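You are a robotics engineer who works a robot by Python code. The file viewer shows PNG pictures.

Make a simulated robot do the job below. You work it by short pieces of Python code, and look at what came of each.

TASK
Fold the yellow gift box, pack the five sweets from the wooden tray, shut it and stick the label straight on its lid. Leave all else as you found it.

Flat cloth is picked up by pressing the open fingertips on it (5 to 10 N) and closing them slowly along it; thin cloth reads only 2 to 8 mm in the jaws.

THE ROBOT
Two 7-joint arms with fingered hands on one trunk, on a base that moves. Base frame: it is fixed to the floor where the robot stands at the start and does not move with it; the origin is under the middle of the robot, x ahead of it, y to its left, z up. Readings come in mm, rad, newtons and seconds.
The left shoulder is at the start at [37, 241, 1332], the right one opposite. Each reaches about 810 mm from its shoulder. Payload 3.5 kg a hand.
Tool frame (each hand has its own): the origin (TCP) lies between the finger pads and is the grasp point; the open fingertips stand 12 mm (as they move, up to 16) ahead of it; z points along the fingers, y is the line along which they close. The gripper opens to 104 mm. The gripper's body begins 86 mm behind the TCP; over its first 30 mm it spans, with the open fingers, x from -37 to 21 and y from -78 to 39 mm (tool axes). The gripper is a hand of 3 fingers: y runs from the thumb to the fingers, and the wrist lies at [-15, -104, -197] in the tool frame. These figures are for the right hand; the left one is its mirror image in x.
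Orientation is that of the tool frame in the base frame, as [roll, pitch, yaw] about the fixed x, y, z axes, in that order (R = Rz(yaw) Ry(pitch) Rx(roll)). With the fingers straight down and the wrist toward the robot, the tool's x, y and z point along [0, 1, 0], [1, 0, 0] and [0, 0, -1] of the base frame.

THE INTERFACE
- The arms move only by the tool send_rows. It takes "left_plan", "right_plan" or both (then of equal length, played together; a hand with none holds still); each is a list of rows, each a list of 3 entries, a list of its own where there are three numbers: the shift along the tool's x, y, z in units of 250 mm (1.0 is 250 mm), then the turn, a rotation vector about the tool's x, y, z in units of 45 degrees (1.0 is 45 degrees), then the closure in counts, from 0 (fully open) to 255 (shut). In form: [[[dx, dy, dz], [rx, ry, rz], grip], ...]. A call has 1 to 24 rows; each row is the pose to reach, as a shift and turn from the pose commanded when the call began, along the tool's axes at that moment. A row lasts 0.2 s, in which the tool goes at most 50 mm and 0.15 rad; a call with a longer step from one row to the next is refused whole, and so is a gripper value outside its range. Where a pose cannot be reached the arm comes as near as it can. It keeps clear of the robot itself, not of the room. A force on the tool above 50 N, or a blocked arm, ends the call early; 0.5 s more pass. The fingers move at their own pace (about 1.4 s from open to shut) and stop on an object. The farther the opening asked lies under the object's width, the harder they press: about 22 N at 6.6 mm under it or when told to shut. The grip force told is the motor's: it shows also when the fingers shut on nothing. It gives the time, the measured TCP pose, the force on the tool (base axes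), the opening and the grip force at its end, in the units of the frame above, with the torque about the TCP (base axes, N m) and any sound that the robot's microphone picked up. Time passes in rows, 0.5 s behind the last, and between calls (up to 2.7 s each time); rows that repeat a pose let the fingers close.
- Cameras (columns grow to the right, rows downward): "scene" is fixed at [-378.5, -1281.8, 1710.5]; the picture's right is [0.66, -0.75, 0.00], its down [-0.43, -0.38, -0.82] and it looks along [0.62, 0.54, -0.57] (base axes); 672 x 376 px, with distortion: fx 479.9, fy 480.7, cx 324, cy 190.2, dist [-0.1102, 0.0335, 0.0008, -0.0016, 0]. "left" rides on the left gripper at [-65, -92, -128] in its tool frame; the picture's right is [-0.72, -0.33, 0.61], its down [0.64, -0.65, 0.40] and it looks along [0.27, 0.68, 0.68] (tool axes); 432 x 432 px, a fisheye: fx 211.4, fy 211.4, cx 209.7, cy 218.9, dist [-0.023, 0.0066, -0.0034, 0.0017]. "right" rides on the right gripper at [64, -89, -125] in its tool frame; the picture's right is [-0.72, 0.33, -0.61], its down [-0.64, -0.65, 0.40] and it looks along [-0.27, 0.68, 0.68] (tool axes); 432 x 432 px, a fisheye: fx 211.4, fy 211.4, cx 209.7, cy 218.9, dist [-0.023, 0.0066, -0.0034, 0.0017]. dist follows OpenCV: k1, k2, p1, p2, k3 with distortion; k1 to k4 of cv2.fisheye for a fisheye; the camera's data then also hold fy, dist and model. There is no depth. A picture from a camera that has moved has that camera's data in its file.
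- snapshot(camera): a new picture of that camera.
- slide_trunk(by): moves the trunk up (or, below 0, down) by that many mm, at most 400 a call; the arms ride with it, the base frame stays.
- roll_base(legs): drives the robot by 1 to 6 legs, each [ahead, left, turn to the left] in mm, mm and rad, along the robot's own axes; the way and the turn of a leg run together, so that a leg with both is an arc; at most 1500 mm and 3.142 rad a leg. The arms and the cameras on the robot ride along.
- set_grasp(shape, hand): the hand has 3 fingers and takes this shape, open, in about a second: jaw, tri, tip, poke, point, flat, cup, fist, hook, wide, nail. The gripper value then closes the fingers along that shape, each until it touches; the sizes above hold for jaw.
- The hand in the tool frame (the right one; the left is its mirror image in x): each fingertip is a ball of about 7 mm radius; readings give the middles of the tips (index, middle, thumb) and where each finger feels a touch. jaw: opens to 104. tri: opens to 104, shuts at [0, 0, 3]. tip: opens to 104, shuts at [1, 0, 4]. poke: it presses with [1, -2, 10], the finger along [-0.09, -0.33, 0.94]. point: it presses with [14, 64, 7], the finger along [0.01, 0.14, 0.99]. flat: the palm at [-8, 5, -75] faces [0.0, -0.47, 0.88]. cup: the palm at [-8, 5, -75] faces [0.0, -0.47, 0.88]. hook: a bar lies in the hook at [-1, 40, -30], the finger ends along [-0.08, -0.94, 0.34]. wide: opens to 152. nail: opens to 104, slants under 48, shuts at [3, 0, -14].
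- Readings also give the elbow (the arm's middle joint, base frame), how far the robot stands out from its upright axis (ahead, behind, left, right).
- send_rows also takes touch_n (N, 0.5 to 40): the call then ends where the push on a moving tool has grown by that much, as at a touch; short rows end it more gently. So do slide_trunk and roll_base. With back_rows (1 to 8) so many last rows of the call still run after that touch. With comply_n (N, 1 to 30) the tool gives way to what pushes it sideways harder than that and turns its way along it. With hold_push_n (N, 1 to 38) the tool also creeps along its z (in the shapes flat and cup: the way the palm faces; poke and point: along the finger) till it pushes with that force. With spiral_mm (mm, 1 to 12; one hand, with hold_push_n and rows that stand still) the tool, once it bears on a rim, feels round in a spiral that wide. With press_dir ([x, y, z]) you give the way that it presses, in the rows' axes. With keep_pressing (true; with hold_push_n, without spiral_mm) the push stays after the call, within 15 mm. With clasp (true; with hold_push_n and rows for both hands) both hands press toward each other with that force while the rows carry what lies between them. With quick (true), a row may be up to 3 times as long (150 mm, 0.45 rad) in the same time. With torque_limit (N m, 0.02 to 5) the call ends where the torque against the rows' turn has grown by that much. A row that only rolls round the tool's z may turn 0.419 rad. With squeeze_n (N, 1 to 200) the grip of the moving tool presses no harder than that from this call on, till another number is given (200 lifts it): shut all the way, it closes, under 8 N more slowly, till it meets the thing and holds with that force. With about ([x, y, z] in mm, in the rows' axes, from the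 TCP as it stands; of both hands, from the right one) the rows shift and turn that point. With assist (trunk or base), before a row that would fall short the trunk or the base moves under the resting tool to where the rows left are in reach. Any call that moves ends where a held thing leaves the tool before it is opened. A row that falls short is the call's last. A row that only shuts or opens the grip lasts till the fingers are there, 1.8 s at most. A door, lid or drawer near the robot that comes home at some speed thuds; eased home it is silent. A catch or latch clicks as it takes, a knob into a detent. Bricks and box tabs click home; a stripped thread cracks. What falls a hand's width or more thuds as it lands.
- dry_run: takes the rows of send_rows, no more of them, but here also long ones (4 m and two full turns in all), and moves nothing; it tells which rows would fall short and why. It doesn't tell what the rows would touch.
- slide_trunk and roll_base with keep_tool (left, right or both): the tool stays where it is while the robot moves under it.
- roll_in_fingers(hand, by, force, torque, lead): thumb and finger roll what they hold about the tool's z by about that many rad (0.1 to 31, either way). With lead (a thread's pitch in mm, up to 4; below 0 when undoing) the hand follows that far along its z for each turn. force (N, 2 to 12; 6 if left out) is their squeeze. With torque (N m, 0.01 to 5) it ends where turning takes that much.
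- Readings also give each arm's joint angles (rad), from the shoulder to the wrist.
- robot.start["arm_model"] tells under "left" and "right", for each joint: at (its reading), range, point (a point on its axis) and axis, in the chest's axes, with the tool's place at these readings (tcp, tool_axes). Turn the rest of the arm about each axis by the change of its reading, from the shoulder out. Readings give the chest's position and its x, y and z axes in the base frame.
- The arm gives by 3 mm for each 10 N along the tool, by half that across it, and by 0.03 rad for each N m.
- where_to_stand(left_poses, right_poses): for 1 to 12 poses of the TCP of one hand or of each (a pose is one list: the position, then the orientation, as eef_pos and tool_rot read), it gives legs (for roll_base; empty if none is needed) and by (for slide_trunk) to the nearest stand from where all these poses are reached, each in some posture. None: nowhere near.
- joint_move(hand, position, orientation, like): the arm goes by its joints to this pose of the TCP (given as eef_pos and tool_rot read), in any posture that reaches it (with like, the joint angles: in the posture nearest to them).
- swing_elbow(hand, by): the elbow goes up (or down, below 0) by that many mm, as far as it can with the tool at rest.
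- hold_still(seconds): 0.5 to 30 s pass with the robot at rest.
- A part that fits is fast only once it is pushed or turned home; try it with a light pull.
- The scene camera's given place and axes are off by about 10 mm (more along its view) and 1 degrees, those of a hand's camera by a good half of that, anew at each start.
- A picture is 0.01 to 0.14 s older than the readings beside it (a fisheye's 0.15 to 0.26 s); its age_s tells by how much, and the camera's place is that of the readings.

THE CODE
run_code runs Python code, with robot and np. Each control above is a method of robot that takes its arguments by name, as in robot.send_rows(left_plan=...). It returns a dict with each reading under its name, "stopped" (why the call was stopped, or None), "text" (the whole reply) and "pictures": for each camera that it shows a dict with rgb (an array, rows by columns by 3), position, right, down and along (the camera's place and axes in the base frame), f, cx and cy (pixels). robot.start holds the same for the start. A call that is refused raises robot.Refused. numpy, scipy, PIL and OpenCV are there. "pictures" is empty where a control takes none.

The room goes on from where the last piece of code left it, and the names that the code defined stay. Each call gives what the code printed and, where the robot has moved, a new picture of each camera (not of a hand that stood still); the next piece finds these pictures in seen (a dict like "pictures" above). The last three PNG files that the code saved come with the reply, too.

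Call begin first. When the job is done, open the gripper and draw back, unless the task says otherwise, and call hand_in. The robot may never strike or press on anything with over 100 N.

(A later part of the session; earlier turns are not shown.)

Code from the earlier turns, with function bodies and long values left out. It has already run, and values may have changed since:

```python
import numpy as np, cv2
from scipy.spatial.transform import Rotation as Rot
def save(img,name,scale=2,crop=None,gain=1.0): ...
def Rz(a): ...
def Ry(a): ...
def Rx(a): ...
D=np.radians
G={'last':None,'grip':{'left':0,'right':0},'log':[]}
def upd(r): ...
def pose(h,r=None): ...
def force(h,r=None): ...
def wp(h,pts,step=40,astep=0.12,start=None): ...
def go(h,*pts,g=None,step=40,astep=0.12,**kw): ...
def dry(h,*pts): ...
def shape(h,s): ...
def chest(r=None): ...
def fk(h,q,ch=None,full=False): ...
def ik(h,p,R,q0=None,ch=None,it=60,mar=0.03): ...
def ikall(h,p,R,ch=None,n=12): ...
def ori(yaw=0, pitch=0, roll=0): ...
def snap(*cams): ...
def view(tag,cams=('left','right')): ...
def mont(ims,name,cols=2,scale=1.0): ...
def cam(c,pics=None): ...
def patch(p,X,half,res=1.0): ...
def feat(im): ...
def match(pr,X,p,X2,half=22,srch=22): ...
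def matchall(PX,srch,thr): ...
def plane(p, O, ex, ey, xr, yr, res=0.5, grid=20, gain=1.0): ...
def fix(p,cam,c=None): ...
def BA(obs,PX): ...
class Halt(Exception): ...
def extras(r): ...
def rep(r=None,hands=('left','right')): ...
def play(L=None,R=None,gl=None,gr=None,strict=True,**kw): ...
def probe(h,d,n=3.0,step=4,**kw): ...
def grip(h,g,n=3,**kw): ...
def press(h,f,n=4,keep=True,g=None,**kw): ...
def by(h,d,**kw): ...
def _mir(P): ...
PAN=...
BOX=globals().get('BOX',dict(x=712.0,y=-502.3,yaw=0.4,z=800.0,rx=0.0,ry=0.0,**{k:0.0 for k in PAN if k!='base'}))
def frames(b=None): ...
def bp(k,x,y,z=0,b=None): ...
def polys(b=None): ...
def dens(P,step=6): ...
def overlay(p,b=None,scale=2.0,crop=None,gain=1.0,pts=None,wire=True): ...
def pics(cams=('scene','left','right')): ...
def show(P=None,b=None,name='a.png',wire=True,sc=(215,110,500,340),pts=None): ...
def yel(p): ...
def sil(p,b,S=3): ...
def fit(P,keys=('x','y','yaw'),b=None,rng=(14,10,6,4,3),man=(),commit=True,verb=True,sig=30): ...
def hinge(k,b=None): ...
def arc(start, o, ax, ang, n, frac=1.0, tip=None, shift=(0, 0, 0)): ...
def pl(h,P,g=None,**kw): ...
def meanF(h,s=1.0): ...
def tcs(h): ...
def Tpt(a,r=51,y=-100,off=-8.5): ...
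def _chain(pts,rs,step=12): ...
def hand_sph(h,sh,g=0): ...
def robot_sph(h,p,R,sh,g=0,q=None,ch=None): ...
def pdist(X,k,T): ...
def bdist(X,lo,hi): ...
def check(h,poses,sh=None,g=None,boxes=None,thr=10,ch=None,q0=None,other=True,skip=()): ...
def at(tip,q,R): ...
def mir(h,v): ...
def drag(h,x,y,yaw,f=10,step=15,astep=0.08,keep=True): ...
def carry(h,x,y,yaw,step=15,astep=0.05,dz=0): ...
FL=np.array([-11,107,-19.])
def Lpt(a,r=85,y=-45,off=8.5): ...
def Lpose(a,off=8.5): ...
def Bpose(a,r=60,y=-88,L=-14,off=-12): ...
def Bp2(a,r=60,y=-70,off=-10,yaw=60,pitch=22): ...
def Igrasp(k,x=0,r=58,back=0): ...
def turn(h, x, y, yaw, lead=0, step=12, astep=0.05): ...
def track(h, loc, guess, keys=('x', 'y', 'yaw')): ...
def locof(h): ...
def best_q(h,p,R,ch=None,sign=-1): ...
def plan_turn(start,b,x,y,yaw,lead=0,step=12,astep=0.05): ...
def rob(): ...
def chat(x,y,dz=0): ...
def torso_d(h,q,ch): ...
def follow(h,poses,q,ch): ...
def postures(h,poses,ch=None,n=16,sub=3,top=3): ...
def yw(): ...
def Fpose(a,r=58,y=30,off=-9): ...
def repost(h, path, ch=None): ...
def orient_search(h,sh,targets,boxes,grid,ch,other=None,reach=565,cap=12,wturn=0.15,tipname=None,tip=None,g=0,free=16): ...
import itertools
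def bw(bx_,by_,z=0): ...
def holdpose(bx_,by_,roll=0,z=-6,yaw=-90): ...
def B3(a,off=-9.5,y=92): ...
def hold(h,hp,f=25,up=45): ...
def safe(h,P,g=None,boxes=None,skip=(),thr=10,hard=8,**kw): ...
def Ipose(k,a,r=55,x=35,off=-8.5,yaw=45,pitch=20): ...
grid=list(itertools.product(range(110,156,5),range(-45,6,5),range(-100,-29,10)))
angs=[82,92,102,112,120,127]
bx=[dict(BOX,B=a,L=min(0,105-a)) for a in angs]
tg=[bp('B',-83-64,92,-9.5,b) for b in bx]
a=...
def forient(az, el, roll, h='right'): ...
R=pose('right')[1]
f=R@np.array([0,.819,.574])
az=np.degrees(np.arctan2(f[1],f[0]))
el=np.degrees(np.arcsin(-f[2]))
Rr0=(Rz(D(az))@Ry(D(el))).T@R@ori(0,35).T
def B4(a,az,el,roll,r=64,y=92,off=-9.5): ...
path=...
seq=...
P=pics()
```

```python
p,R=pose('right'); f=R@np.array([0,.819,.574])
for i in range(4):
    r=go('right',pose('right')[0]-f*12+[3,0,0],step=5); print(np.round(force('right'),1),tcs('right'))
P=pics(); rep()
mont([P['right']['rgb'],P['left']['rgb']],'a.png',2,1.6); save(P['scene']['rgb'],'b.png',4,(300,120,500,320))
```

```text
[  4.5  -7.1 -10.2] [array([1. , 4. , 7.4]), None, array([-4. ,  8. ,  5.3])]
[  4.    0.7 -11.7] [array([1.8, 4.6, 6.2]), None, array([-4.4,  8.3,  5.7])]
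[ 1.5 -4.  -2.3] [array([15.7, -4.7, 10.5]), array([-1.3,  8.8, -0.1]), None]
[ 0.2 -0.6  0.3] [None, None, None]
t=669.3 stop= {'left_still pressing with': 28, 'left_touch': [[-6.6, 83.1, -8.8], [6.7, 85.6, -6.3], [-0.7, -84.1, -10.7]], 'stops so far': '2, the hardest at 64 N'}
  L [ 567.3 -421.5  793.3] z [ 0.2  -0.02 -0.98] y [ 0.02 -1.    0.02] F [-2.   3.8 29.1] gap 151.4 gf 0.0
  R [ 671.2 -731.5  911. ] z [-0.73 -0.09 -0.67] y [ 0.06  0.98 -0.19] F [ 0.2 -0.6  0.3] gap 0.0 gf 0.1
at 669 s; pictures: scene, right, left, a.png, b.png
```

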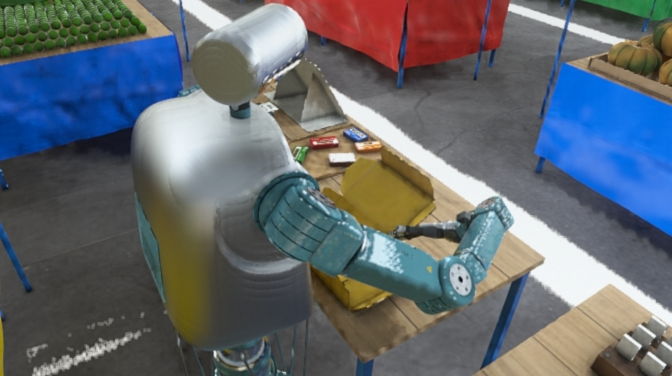

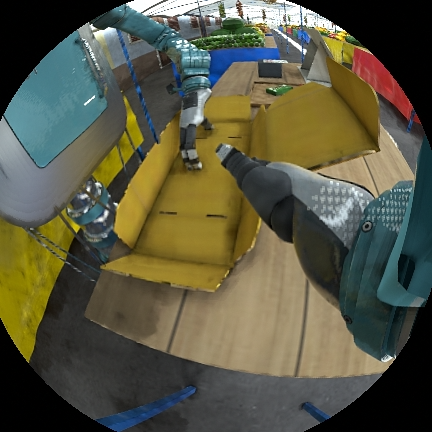

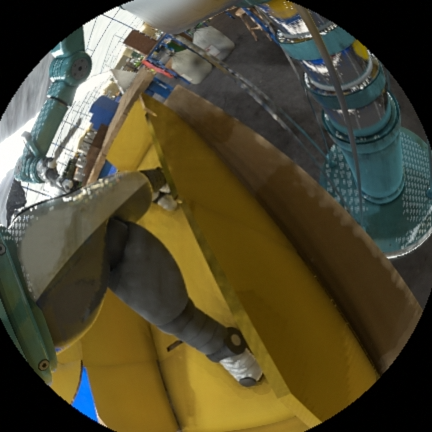

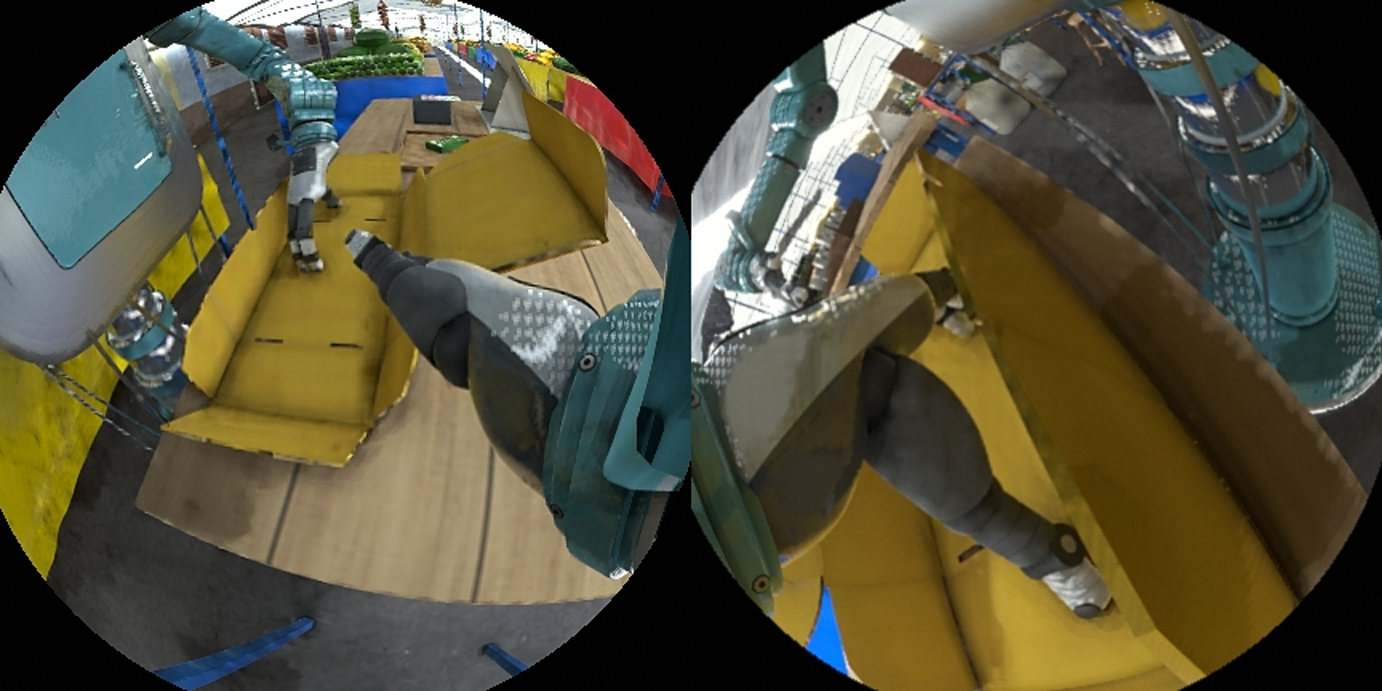

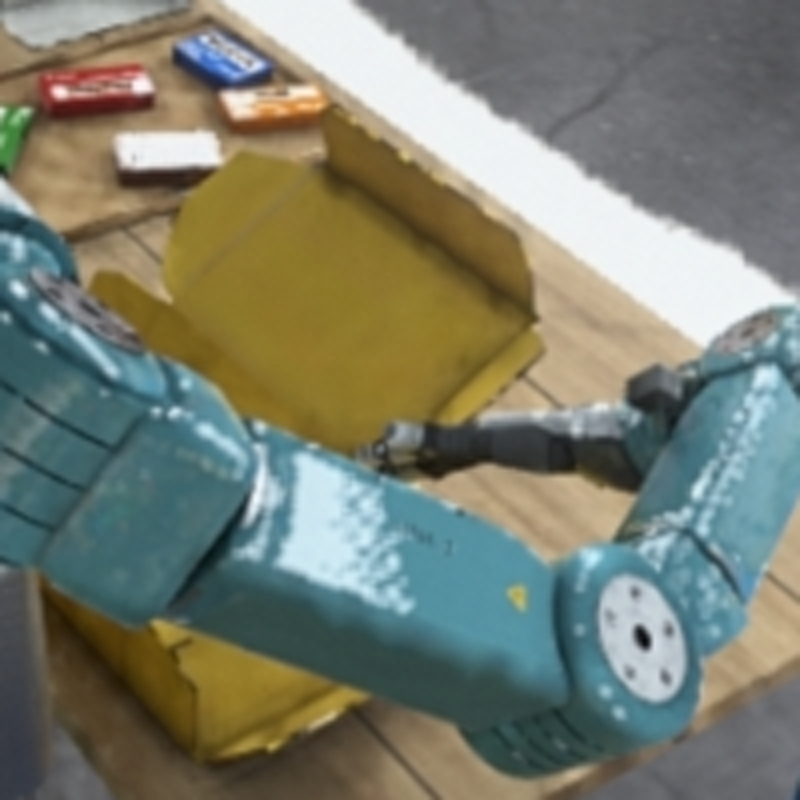

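```python
p,R=pose('right')
r=go('right',p+[0,-40,40],step=10,touch_n=8)
safe('right',wp('right',[([640,-830,990],ori(75,5))]),skip=tuple(PAN))
P=pics(); best=None
Y={c:yel(q)>0.19 for c,q in P.items()}
def score(b,P,Y):
    s=0
    for k,q in P.items():
        m=sil(q,b,1)>0; s+=((m&Y[k]).sum()-0.3*(m&~Y[k]).sum())/max(1,Y[k].sum())
    return s
BOX.update(x=590,y=-498,yaw=-178.5)
c=sorted([(score(dict(BOX,B=B,L=A-B,Dp=dp),P,Y),B,A-B,dp) for B in (55,65,75,85) for A in (15,25,35,45) for dp in (-45,0,30,60)])[::-1]; print(c[:3])
BOX.update(B=c[0][1],L=c[0][2],Dp=c[0][3]); fit(P,('x','y','yaw','B','L','Dp','T','Bp','F')); show(P,sc=(280,120,520,340));
```

```text
right n 8 ik worst 0.0mm 0.000 @0 q [ 0.75  1.35 -0.74  2.17  1.82 -1.   -0.7 ] | 
[(np.float64(1.9519341244976558), 65, -40, 60), (np.float64(1.9452981409768317), 65, -40, 30), (np.float64(1.936672051707971), 65, -30, 30)]
fit {'x': 592.1, 'y': -501.1, 'yaw': -178.2, 'B': 65.7, 'L': -38.4, 'Dp': 47.1, 'T': 94.6, 'Bp': 4.0, 'F': 92.4} n 771 med 0.71
at 674 s; pictures: scene, right, a.png, as.png
```

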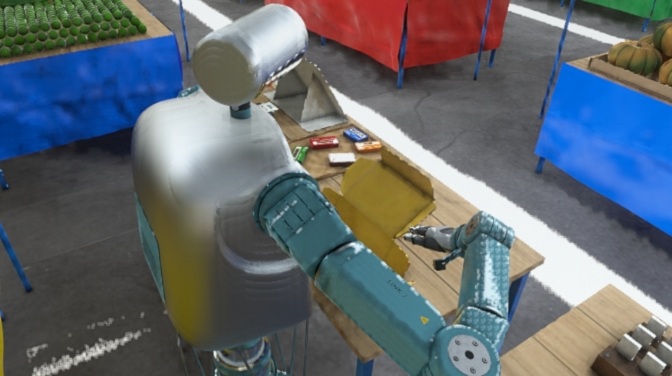

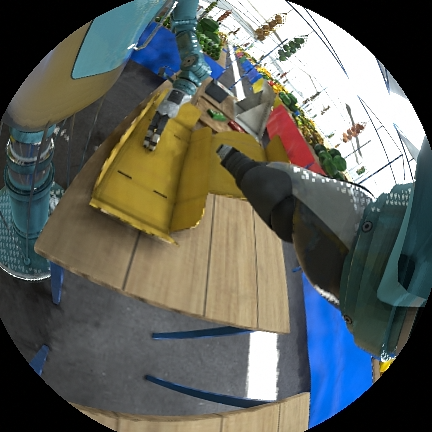

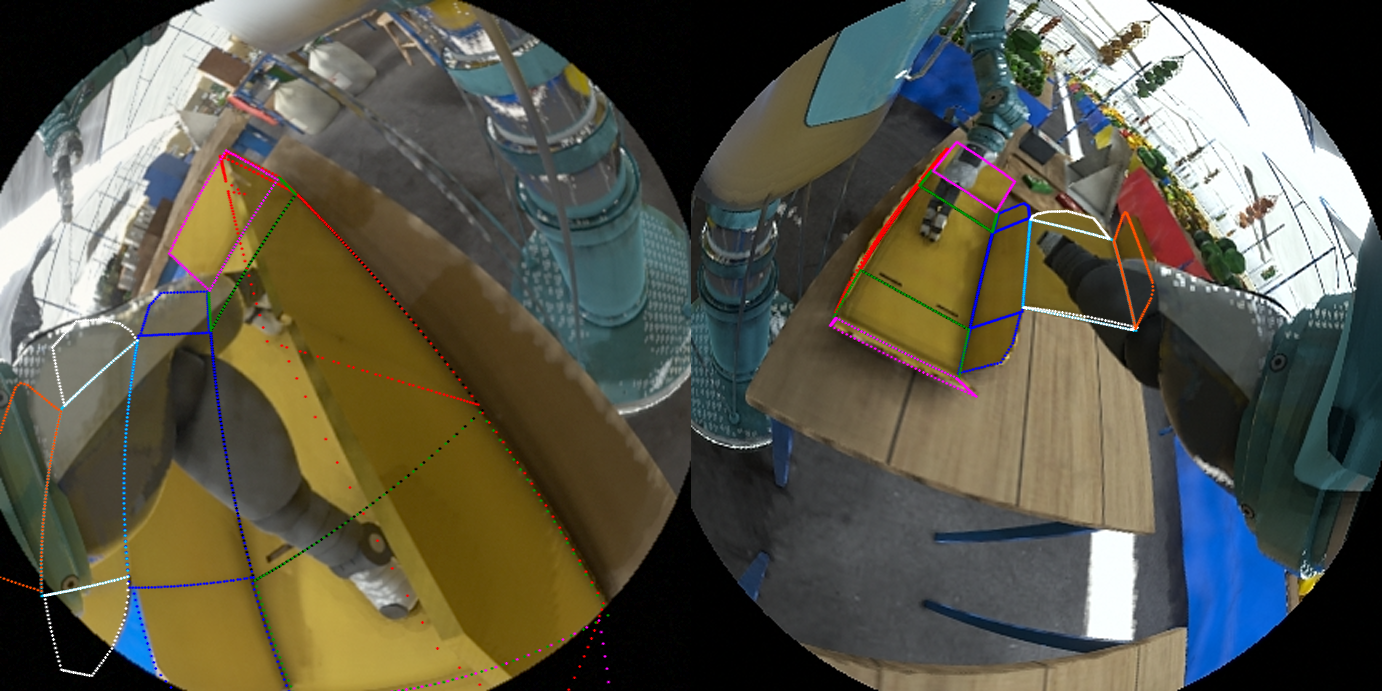

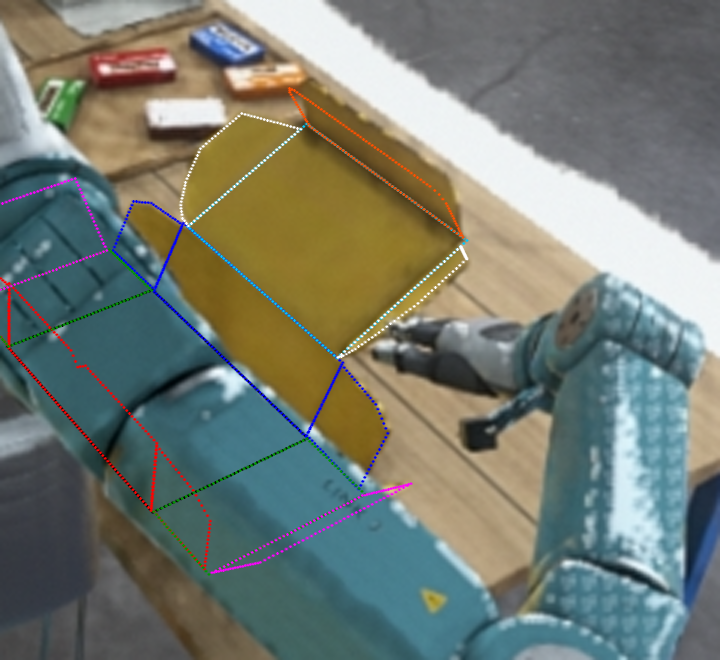

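```python
BOX.update(T=78,Bp=0)
grid=list(itertools.product(range(85,146,10),range(10,71,10),range(-40,61,20)))
angs=[66,78,90,102,114,126]; bx=[dict(BOX,B=a) for a in angs]
tg=[bp('B',-83-60,98,-9.5,b) for b in bx]; PP={}
for sh in ('point','poke'):
    PP[sh]=orient_search('right',sh,tg,bx,grid,chest(),cap=10,free=14)
    check('right',PP[sh],sh=sh,boxes=bx,thr=12); print(dry('right',(PP[sh][0][0]+[20,-100,100],PP[sh][0][1]),*PP[sh])[:200])
```

```text
point [((85, 30, 20), -2), ((85, 30, 20), 0), ((95, 20, 20), 4), ((95, 20, 20), 8), ((95, 20, 20), 10), ((95, 20, 20), 11)]
right n 6 ik worst 0.1mm 0.000 @2 q [ 0.77  0.43 -0.9   1.21  1.83 -1.39 -1.23] | index-L -2@0, index-Dp -2@0, thumb-Bp -1@0, index-B 0@0, index-Bp 2@0, thumb-B 10@0
every row is in reach
right fingertips at the last pose, as now bent (base frame): [[445.0, -752.0, 888.0], [466.0, -744.0, 876.0], [415.0, -794.0, 905.0]]
poke [((115, 60, -20), -9), ((85, 60, 20), -8), ((85, 20, 40), 2), ((85, 20, 40), 8), ((85, 20, 40), 13), ((85, 20, 40), 15)]
right n 6 ik worst 0.0mm 0.000 @1 q [ 0.83  0.27 -0.94  1.04  1.93 -1.45 -0.99] | middle-Dp -9@0, index-B -9@0, thumb-Bp -8@0, middle-L -8@1, index-Dp -8@0, index-L -7@0, cam-Ip -4@1, index-Bp -2@0, cam-table 2@0, body-Dp 2@0, body-L 3@2, middle-B 4@0, middle-Bp 5@0, thumb-B 5@0, thumb-Dp 9@2, thumb-L 9@2, body-table 11@1, body-Bp 12@0
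every row is in reach
right fingertips at the last pose, as now bent (base frame): [[471.0, -703.0, 914.0], [488.0, -694.0, 897.0], [444.0, -745.0, 935.0]]
at 674 s; pictures: scene
```

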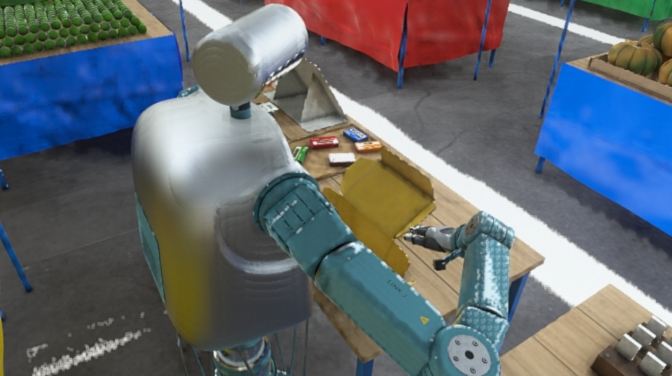

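```python
shape('right','point'); PT=np.array([14,63,0.])
def B5(a,y=98,off=-9.5,r=58):
    o=[np.interp(a,[66,78,90],v) for v in ((88,88,97),(32,30,21),(20,20,20))]; o[0]+=yw()
    return at(PT,bp('B',-83-r,y,off,dict(BOX,B=a)),ori(*o))
p1,R1=B5(66,y=98,off=-24,r=52)
app=wp('right',[(p1+[15,-85,110],R1),(p1+[12,-60,15],R1),(p1,R1)],step=20)
safe('right',app[:-8],thr=15); safe('right',app[-8:],touch_n=5,thr=15); rep(hands=['right'])
for a in (66,78,90,102,114,125):
    r=go('right',B5(a),step=6,astep=0.07,touch_n=8); F=meanF('right',0.5); print(a,np.round(F,2),tcs('right'),r['stopped'])
    if np.linalg.norm(F)>9 or r['stopped']: break
P=pics(); BOX.update(B=a); fit(P,('x','y','yaw','B','L')); show(P,sc=(280,120,520,340));
```

```text
right n 10 ik worst 0.2mm 0.000 @8 q [ 0.96  0.41 -0.75  0.75  2.02 -1.65 -1.48] | 
right n 8 ik worst 9.3mm 0.008 @3 q [ 1.02  0.04 -0.6   0.13  1.74 -1.6  -1.85] | index-Dp 13@7, index-L 13@7
Traceback (most recent call last):
  File "code85", line 8, in <module>
    safe('right',app[:-8],thr=15); safe('right',app[-8:],touch_n=5,thr=15); rep(hands=['right'])
                                   ~~~~^^^^^^^^^^^^^^^^^^^^^^^^^^^^^^^^^^^
  File "code71", line 13, in safe
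    if 'every row is in reach' not in t: raise Halt(t)
                                         ^^^^^^^^^^^^^
Halt: right hand would fall short: row 4, 5, 6, 7, 8 (row 4: the arm is stretched; short by 21.0 mm and 0.0 rad; the last pose is in reach with the trunk moved by -100.0 mm; with assist the robot looks for a place from which the rows are in reach)
right fingertips at the last pose, as now bent (base frame): [[498.0, -793.0, 839.0], [511.0, -886.0, 840.0], [490.0, -834.0, 845.0]]
at 678 s; pictures: scene, right
```

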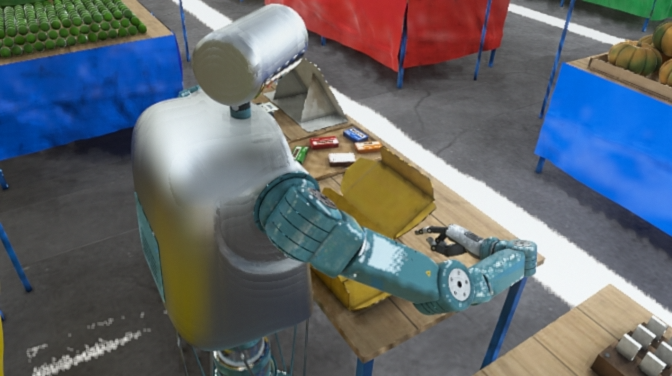

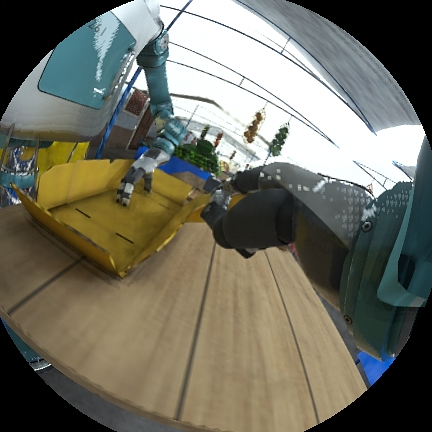

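```python
r=upd(robot.roll_base(legs=[[15,-50,0]],keep_tool='both')); print(rob()); rep()
R=pose('left')[1]; press('left',28,press_dir=(R.T@np.array([0,0,-1.])).tolist())
P=pics(); fit(P,('x','y','yaw','B','L'))
p1,R1=B5(66,y=98,off=-21,r=52)
app=wp('right',[(p1+[8,-58,15],R1),(p1,R1)],step=12)
safe('right',app,touch_n=5,thr=15); rep(hands=['right'])
for a in (66,78,90,102,114,125):
    r=go('right',B5(a),step=6,astep=0.07,touch_n=8); F=meanF('right',0.5); print(a,np.round(F,2),tcs('right'),r['stopped'])
    if np.linalg.norm(F)>9 or r['stopped']: break
P=pics(); BOX.update(B=a); fit(P,('x','y','yaw','B','L')); show(P,sc=(280,120,520,340));
```

```text
[ 2.91301654e+02 -6.34277720e+02 -4.85941763e-03]
t=679.6 stop= {'left_still pressing with': 28, 'left_touch': [[-7.9, 85.6, -10.9], [7.4, 88.4, -7.3], [-1.1, -83.9, -11.3]], 'stops so far': '2, the hardest at 64 N'}
  L [ 566.  -421.7  793. ] z [ 0.2  -0.01 -0.98] y [ 0.02 -1.    0.02] F [-0.5  2.8 29.7] gap 151.6 gf 0.1
  R [ 747.6 -724.7  895.5] z [-0.34  0.5  -0.8 ] y [0.   0.85 0.53] F [-0.1  0.5  0.2] gap 0.0 gf 0.0
fit {'x': 590.1, 'y': -502.7, 'yaw': -178.2, 'B': 62.8, 'L': -35.4} n 657 med 0.61
right n 13 ik worst 0.2mm 0.000 @12 q [ 0.86  0.11 -0.77  0.57  1.89 -1.44 -1.62] | index-Bp 6@5, index-Dp 8@12, index-L 8@12, index-B 9@10, thumb-Bp 10@8
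t=686.8 stop= {'left_still pressing with': 28, 'left_touch': [[-7.6, 83.7, -9.3], [7.6, 88.1, -5.8], [-1.3, -83.8, -11.0]], 'stops so far': '2, the hardest at 64 N'}
  R [ 730.  -647.7  802.6] z [-0.34  0.5  -0.8 ] y [0.   0.85 0.53] F [ 0.   0.2 -0.1] gap 0.0 gf 0.2
66 [ 0.32 -0.03 -0.49] [array([ -0.5, -10.7,  15.1]), None, None] None
78 [ 1.02 -0.01 -1.1 ] [array([-6.9,  0.8,  1.3]), None, None] None
90 [2.45 0.78 0.9 ] [array([-5.6,  5.4, -2.7]), None, None] None
102 [ 3.16 -0.85 -0.48] [array([-7.8,  6.1, -0.3]), None, None] None
114 [3.32 0.89 0.15] [array([-7.3,  6.4, -0.9]), None, None] None
125 [3.68 0.82 0.59] [array([-5.8,  3.1, -2.9]), None, None] None
fit {'x': 590.0, 'y': -499.0, 'yaw': -178.0, 'B': 125.3, 'L': -34.7} n 764 med 0.68
at 697 s; pictures: scene, right, a.png, as.png
```

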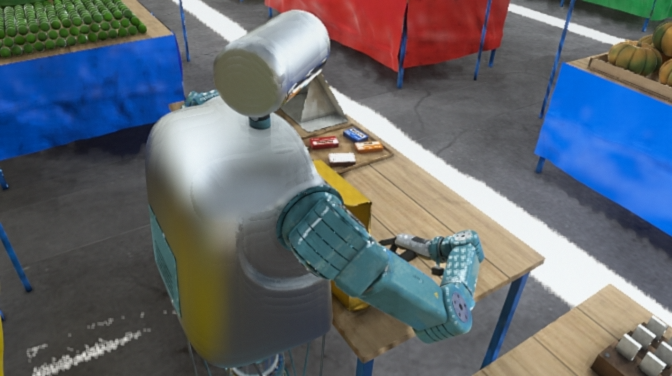

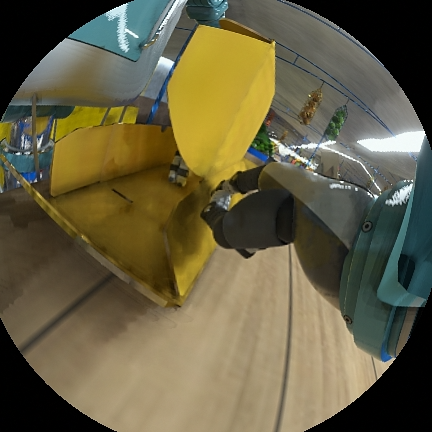

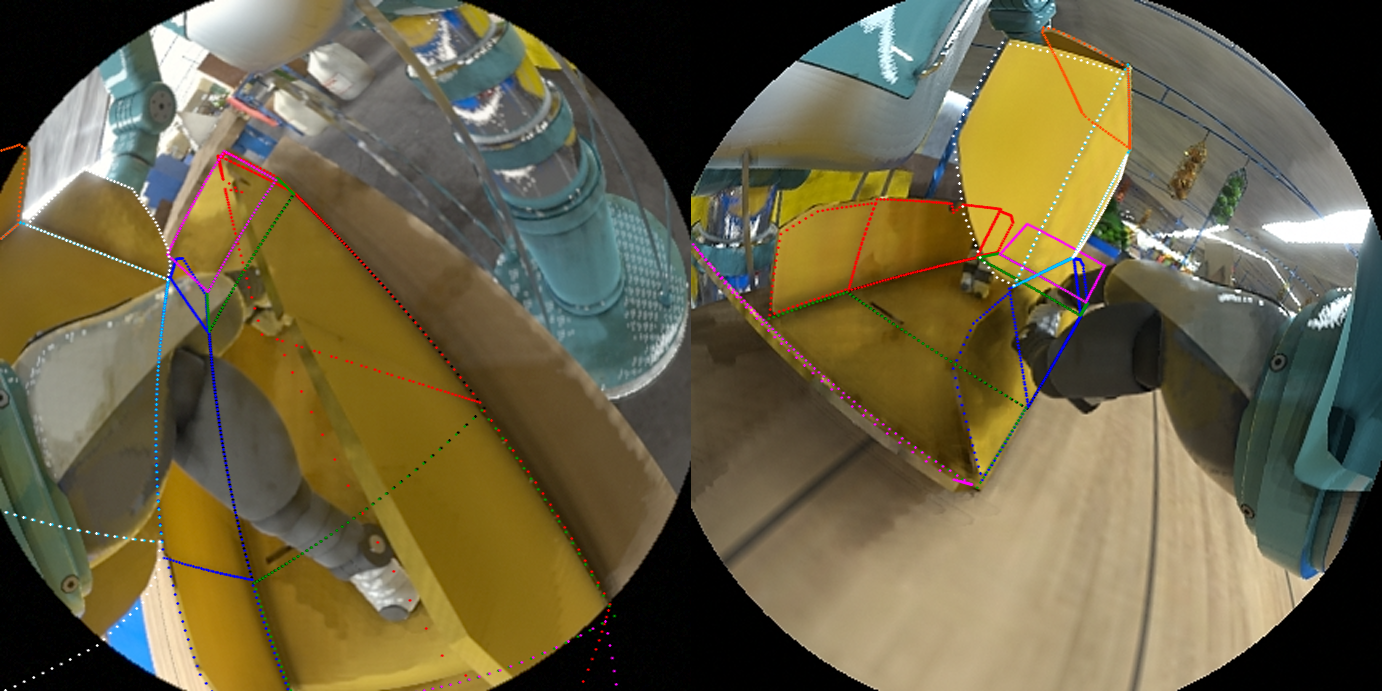

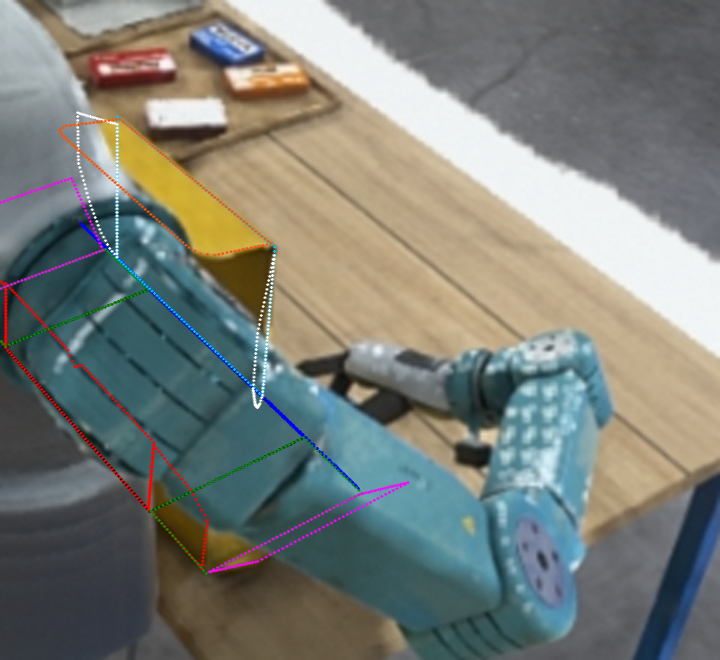

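```python
go('right',B5(129),step=4); upd(robot.hold_still(seconds=1))
pl('right',wp('right',[B5(a) for a in (115,100,90)]+[B5(85,off=-20),B5(85,y=165,off=-28)],step=10))
P=pics(); BOX.update(B=90); fit(P,('x','y','yaw','B','L','Dp')); show(P,sc=None);
```

```text
fit {'x': 590.0, 'y': -501.9, 'yaw': -178.2, 'B': 91.6, 'L': -33.2, 'Dp': 28.4} n 1047 med 0.63
at 702 s; pictures: scene, right, a.png
```

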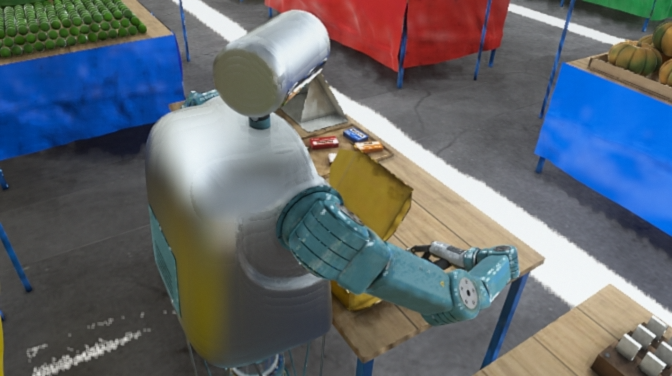

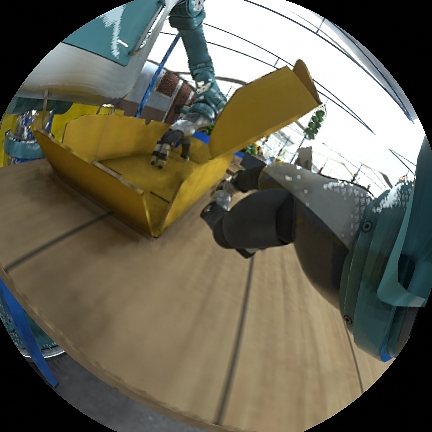

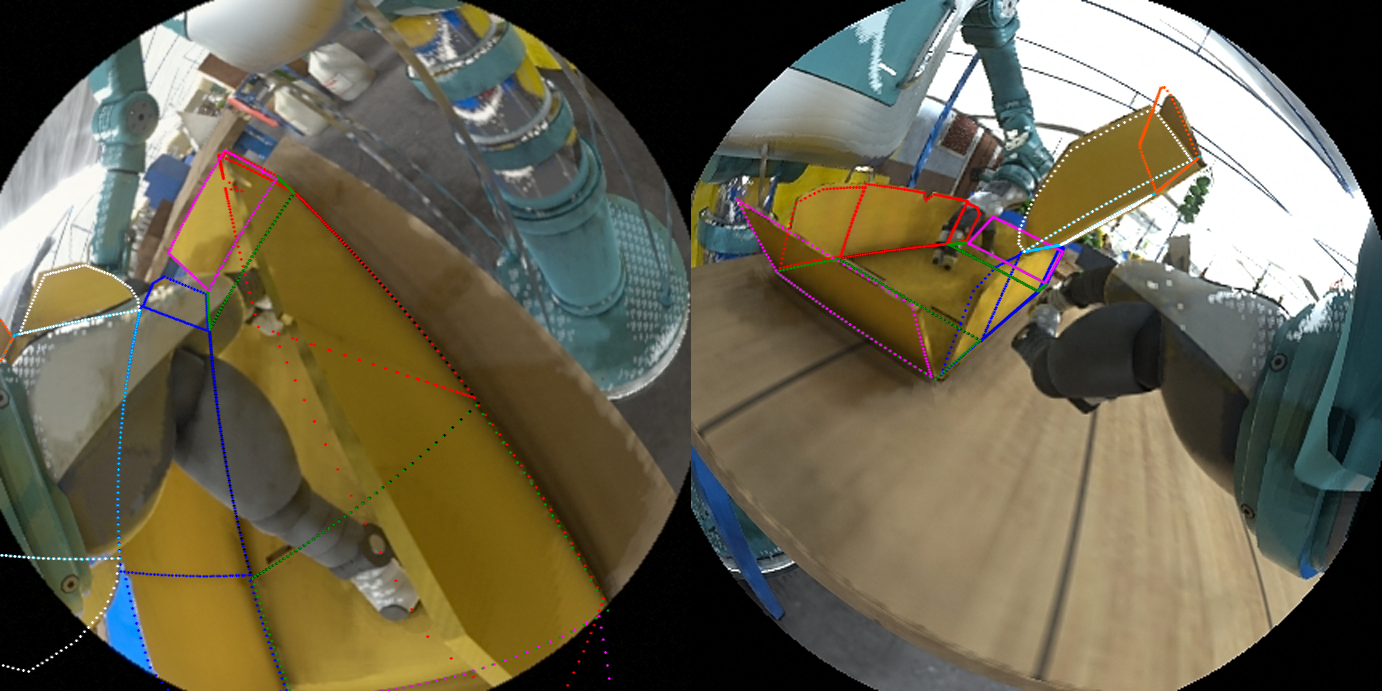

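```python
BOX.update(Dp=36,B=90.5,F=91,T=76)
def earpt(k,a,r=55,hgt=42,off=-9.5):
    s=1 if k[1]=='p' else -1; f=1 if k[0]=='F' else -1
    return bp(k,f*(83+hgt),s*(122.5+r),off,dict(BOX,**{k:a}))
angs=[0,25,50,75,100,125]; PP={}
grid=list(itertools.product(range(20,131,15),range(0,61,12),range(-40,41,20)))
O=np.vstack(list(robot_sph('left',*pose('left'),'wide',0,G['last']['left_joint angles']).values()))
for k in ('Bp','Fp'):
    bx=[dict(BOX,**{k:a}) for a in angs]; tg=[earpt(k,a) for a in angs]
    for sh in ('point','poke'):
        PP[k,sh]=orient_search('right',sh,tg,bx,grid,chest(),other=O,cap=10,free=14,wturn=0.05)
```

```text
point [((110, 0, 20), 7), ((110, 12, 20), 9), ((110, 12, 20), 8), ((95, 12, 20), 8), ((95, 24, 0), 9), ((95, 24, 0), 7)]
poke [((80, 12, 40), 10), ((65, 12, 40), 9), ((50, 24, 40), 8), ((35, 24, 40), 8), ((20, 24, 40), 6), ((20, 24, 40), 3)]
point [((20, 36, 20), 9), ((20, 36, 20), 11), ((20, 24, 20), 11), ((35, 24, 20), 10), ((35, 24, 20), 9), ((50, 24, 20), 7)]
poke [((50, 60, -20), 9), ((35, 60, 0), 9), ((20, 60, 20), 9), ((20, 48, 20), 6), ((20, 24, 40), 8), ((35, 24, 40), 9)]
at 702 s; pictures: none, as the robot has not moved
```

```python
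def earpose(h,k,a,O,KA=(0,25,50,75,100,125),**kw):
    s=1 if h=='right' else -1
    o=[np.interp(a,KA,np.array(O,float)[:,i]) for i in range(3)]
    return at(mir(h,PT),earpt(k,a,**kw),ori(s*o[0]+yw(),o[1],s*o[2]))
OB=[(108,2,20),(108,10,20),(106,12,20),(98,14,15),(95,22,5),(95,24,0)]
OF=[(25,36,20),(25,34,20),(28,26,20),(35,24,20),(42,24,20),(50,24,20)]
def fold_ear(h,k,O,amax=126):
    angs=[0,25,50,75,100,115,amax]
    path=[earpose(h,k,a,O) for a in angs]
    check(h,path,boxes=[dict(BOX,**{k:a}) for a in angs],thr=6)
    t=dry(h,*path)
    if 'every row' not in t: raise Halt(t)
    for i,a in enumerate(angs):
        sub=[earpose(h,k,x,O) for x in np.linspace(angs[max(0,i-1)],a,4)[1:]]
        r=pl(h,wp(h,sub,step=9,astep=0.08),touch_n=6); print(a,np.round(force(h),1),tcs(h)[0],tcs(h)[2],(r['stopped'] or '')[:20])
        if r['stopped']: raise Halt('touch')
    P=pics(); BOX[k]=amax; fit(P,(k,k[0]))
    pl(h,wp(h,[earpose(h,k,a,O) for a in (110,95,80)],step=10))
    P=pics(); BOX[k]=92; fit(P,(k,k[0])); return P
p1,R1=earpose('right','Bp',0,OB,off=-24)
safe('right',wp('right',[(p1,R1)],step=12,astep=0.08),touch_n=5,thr=12)
P=fold_ear('right','Bp',OB); show(P,sc=None);
```

```text
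right n 6 ik worst 0.0mm 0.000 @5 q [ 1.09  0.22 -1.11  0.82  1.68 -1.61 -1.34] | 
right n 7 ik worst 0.1mm 0.001 @3 q [ 0.56  0.55 -0.95  1.64  1.67 -0.94 -1.26] | index-Bp 1@5, thumb-Ip 5@2
0 [-0.7  1.  -0.2] [-7.8  2.8 -1.8] None 
25 [ 1.4 -0.4 -1.5] [-9.6  4.  -3.5] None 
50 [ 1.3 -1.1 -0.3] [-7.8  3.9 -2.8] None 
75 [-0.2 -1.  -0.1] [-3.6  6.6 -2.9] None 
100 [ 0.5 -0.6  0.5] [ 1.6  7.6 -3.5] None 
115 [-0.4 -1.  -0.2] [ 3.5  9.6 -2.4] None 
126 [-1.  -0.2  0.6] [ 3.4  9.1 -1.3] None 
fit {'Bp': 126.0, 'B': 91.0} n 662 med 1.09
fit {'Bp': 86.9, 'B': 86.4} n 622 med 0.96
at 715 s; pictures: scene, right, a.png
```

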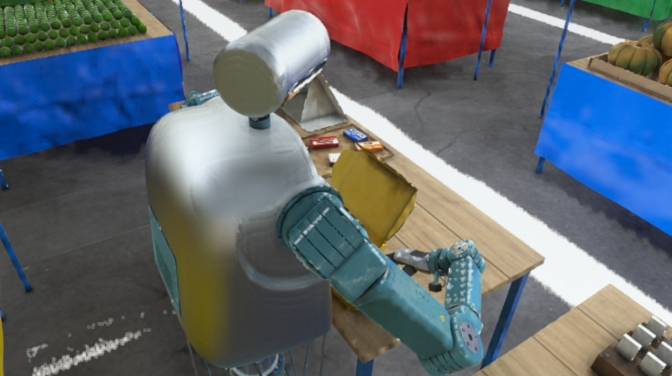

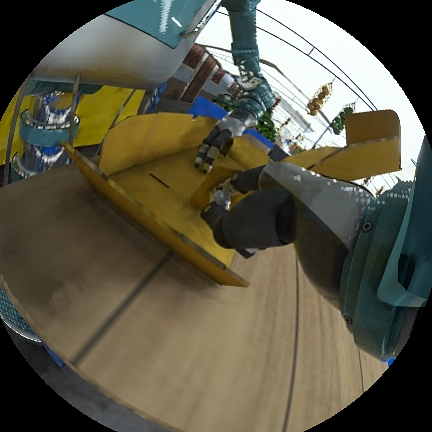

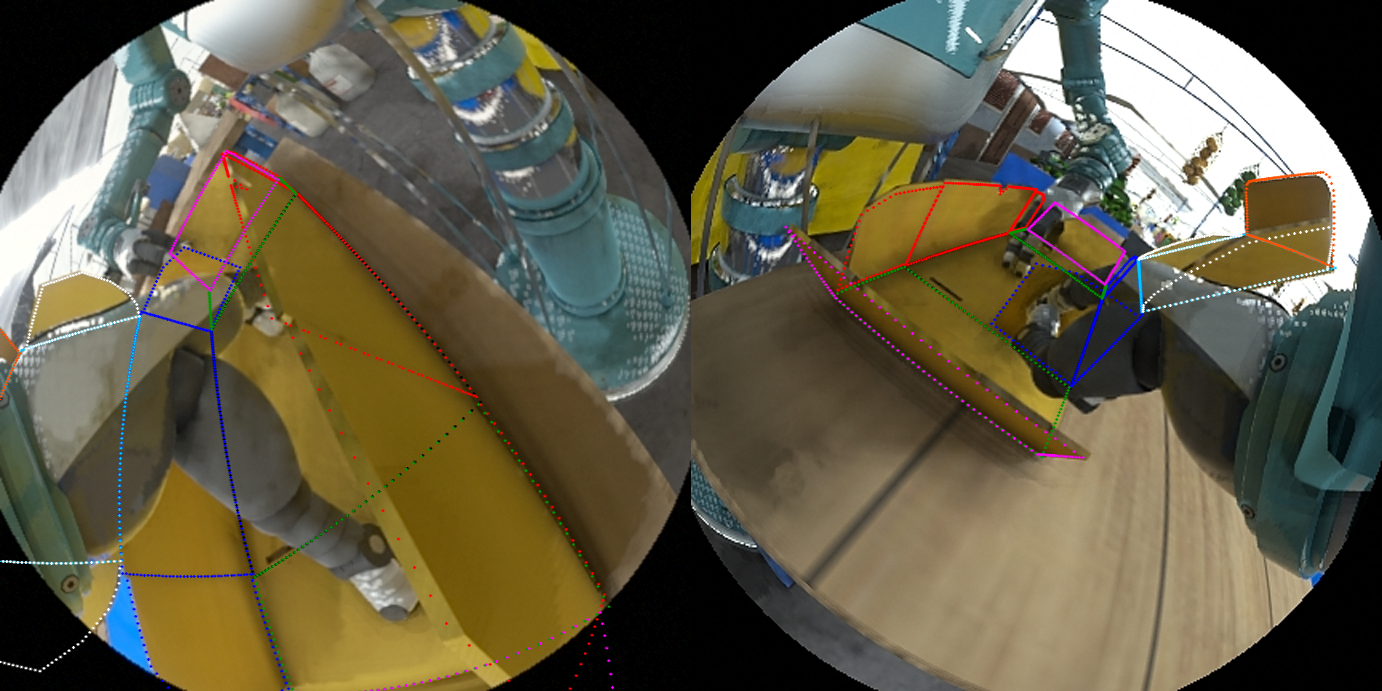

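```python
p,R=pose('right'); safe('right',wp('right',[p+[-10,-12,70],([600,-740,930],ori(70,0))],step=20),thr=8)
r=upd(robot.roll_base(legs=[[-170,60,0]],keep_tool='both')); print(rob()); rep()
P=pics(); fit(P,('x','y','yaw','B','L','F','Ip','Dp')); show(P); save(P['right']['rgb'],'b.png',3,(30,60,330,360))
```

```text
right n 10 ik worst 0.0mm 0.000 @9 q [ 0.72  0.89 -0.98  2.43  1.   -1.18  0.06] | 
[ 1.18550944e+02 -5.74974498e+02 -3.85941763e-03]
t=722.2 stop= {'left_still pressing with': 28, 'left_touch': [[-8.6, 86.0, -10.6], [6.1, 86.6, -6.7], [-1.5, -84.6, -12.8]], 'stops so far': '2, the hardest at 64 N'}
  L [ 566.6 -421.9  793.4] z [ 0.2  -0.02 -0.98] y [ 0.02 -1.    0.02] F [-1.3  0.  25.9] gap 151.3 gf 0.0
  R [ 600.3 -741.3  930.7] z [-0. -0. -1.] y [ 0.34  0.94 -0.  ] F [-0.7 -0.   0.6] gap 0.1 gf 0.1
fit {'x': 589.6, 'y': -498.5, 'yaw': -178.2, 'B': 85.2, 'L': -32.1, 'F': 87.5, 'Ip': 48.8, 'Dp': 45.7} n 1096 med 0.99
at 722 s; pictures: scene, right, a.png, as.png, b.png
```

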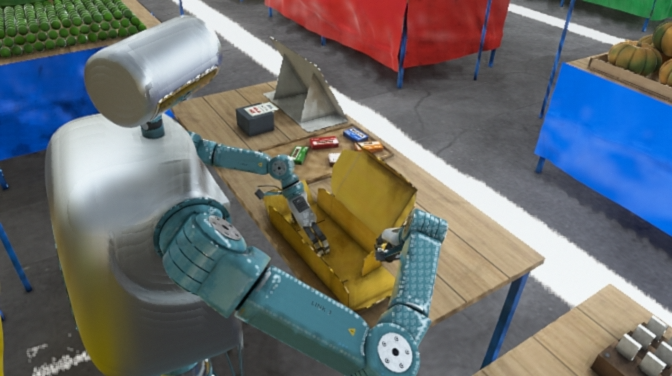

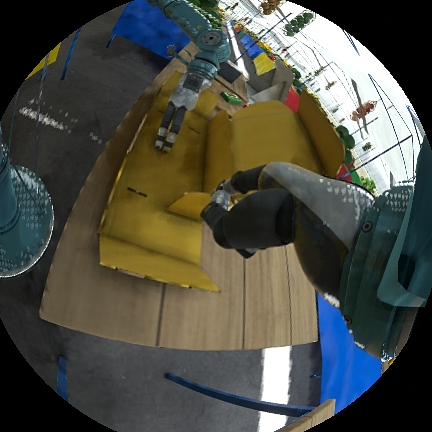

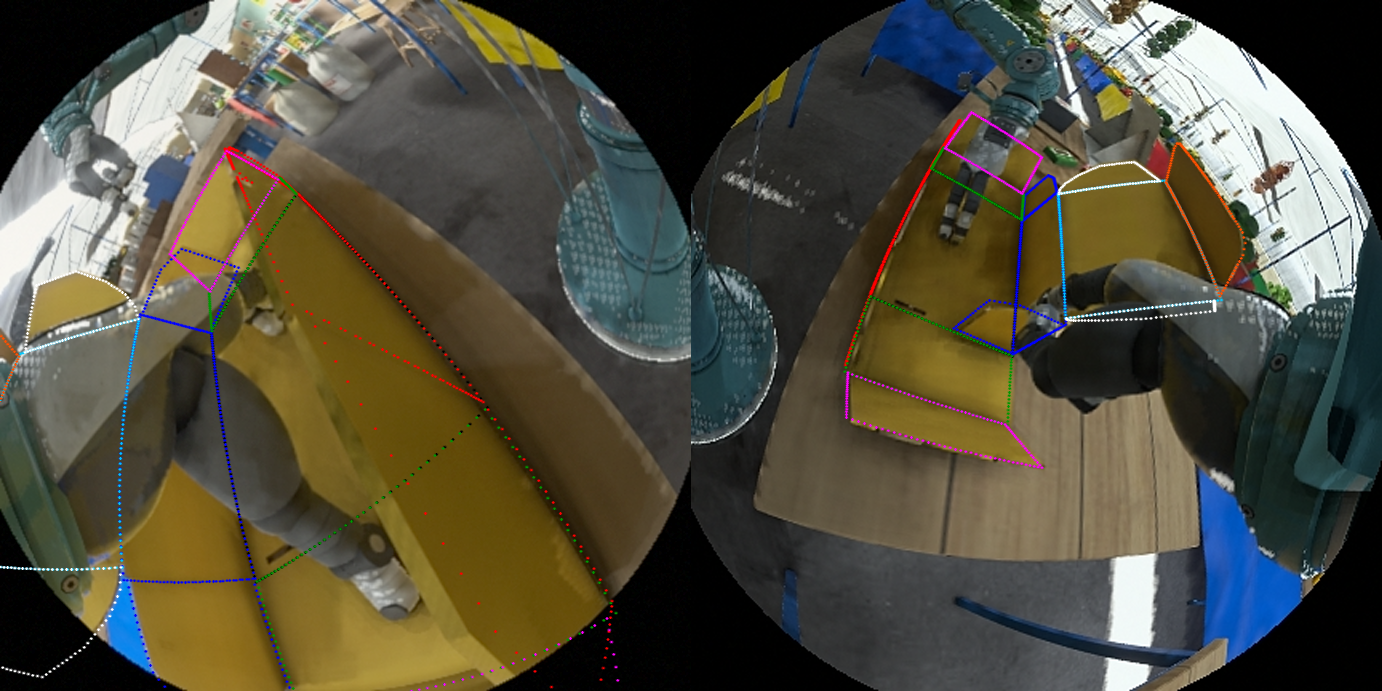

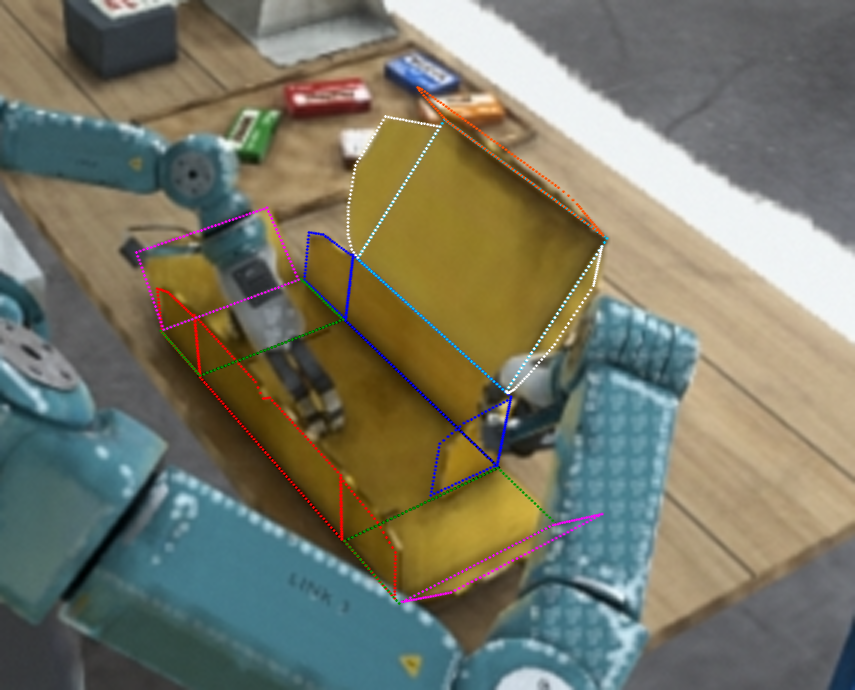

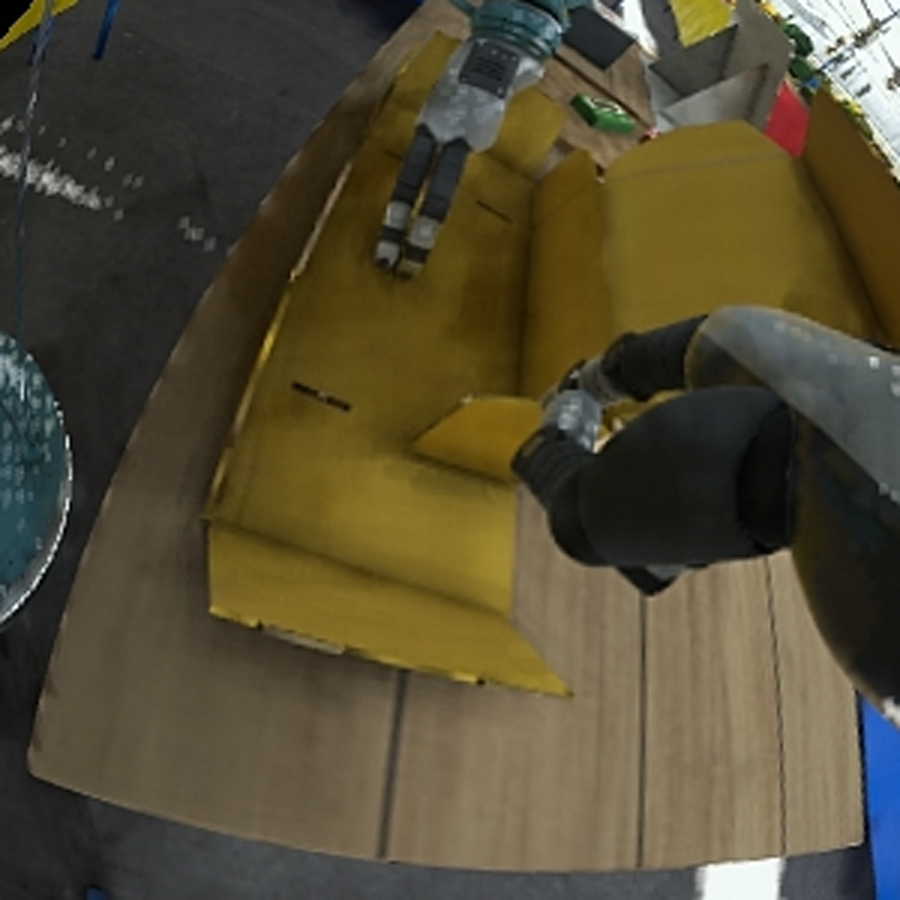

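```python
BOX.update(F=90,B=86,Bp=88,Dp=42,y=-500)
R=pose('left')[1]; press('left',25,press_dir=(R.T@np.array([0,0,-1.])).tolist())
OF=[(35,30,15),(35,30,15),(35,26,15),(40,24,15),(45,24,15),(52,24,15)]
p1,R1=earpose('right','Fp',0,OF,off=-24)
safe('right',wp('right',[(p1+[-10,-20,100],R1),(p1+[-8,0,10],R1),(p1,R1)],step=20,astep=0.1),thr=12)
P=fold_ear('right','Fp',OF)
p,R=pose('right'); safe('right',wp('right',[p+[-5,-12,70],([570,-730,940],ori(70,0))],step=20),thr=8)
P=pics(); fit(P,('x','y','yaw','B','L','F','Ip')); show(P,sc=None); save(P['right']['rgb'],'b.png',3,(30,60,330,360))
```

```text
right n 14 ik worst 0.1mm 0.001 @5 q [ 0.01  1.02 -0.83  1.99  0.74  0.05  0.1 ] | 
right n 7 ik worst 0.0mm 0.000 @4 q [ 1.27  0.78 -2.05  1.7   1.04  0.2   0.31] | middle-Ip -0@2, index-Fp 1@5
0 [-0.4 -0.3  0.1] None None 
25 [-1.3  0.   0.2] [ 8.7  3.5 -2.9] None 
50 [-0.3 -1.2 -0.9] [ 8.8  3.6 -2.5] None 
75 [-0.7  0.3 -0.8] [ 0.9  9.  -1.3] None 
100 [ 0.8 -1.4 -0.5] [-0.4  9.5 -2.7] None 
115 [0.7 0.1 0.3] [-0.1  9.3 -1.5] None 
126 [ 1.1 -1.1 -0.8] [-1.   9.1 -2.5] None 
fit {'Fp': 133.4, 'F': 88.1} n 877 med 1.21
fit {'Fp': 67.0, 'F': 86.4} n 876 med 0.96
right n 10 ik worst 0.0mm 0.000 @4 q [ 1.31  0.93 -1.43  1.89  1.53 -0.88 -0.35] | index-Fp -8@0
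fit {'x': 590.1, 'y': -501.4, 'yaw': -178.0, 'B': 86.0, 'L': -35.7, 'F': 85.0, 'Ip': 49.1} n 906 med 0.75
at 740 s; pictures: scene, right, a.png, b.png
```

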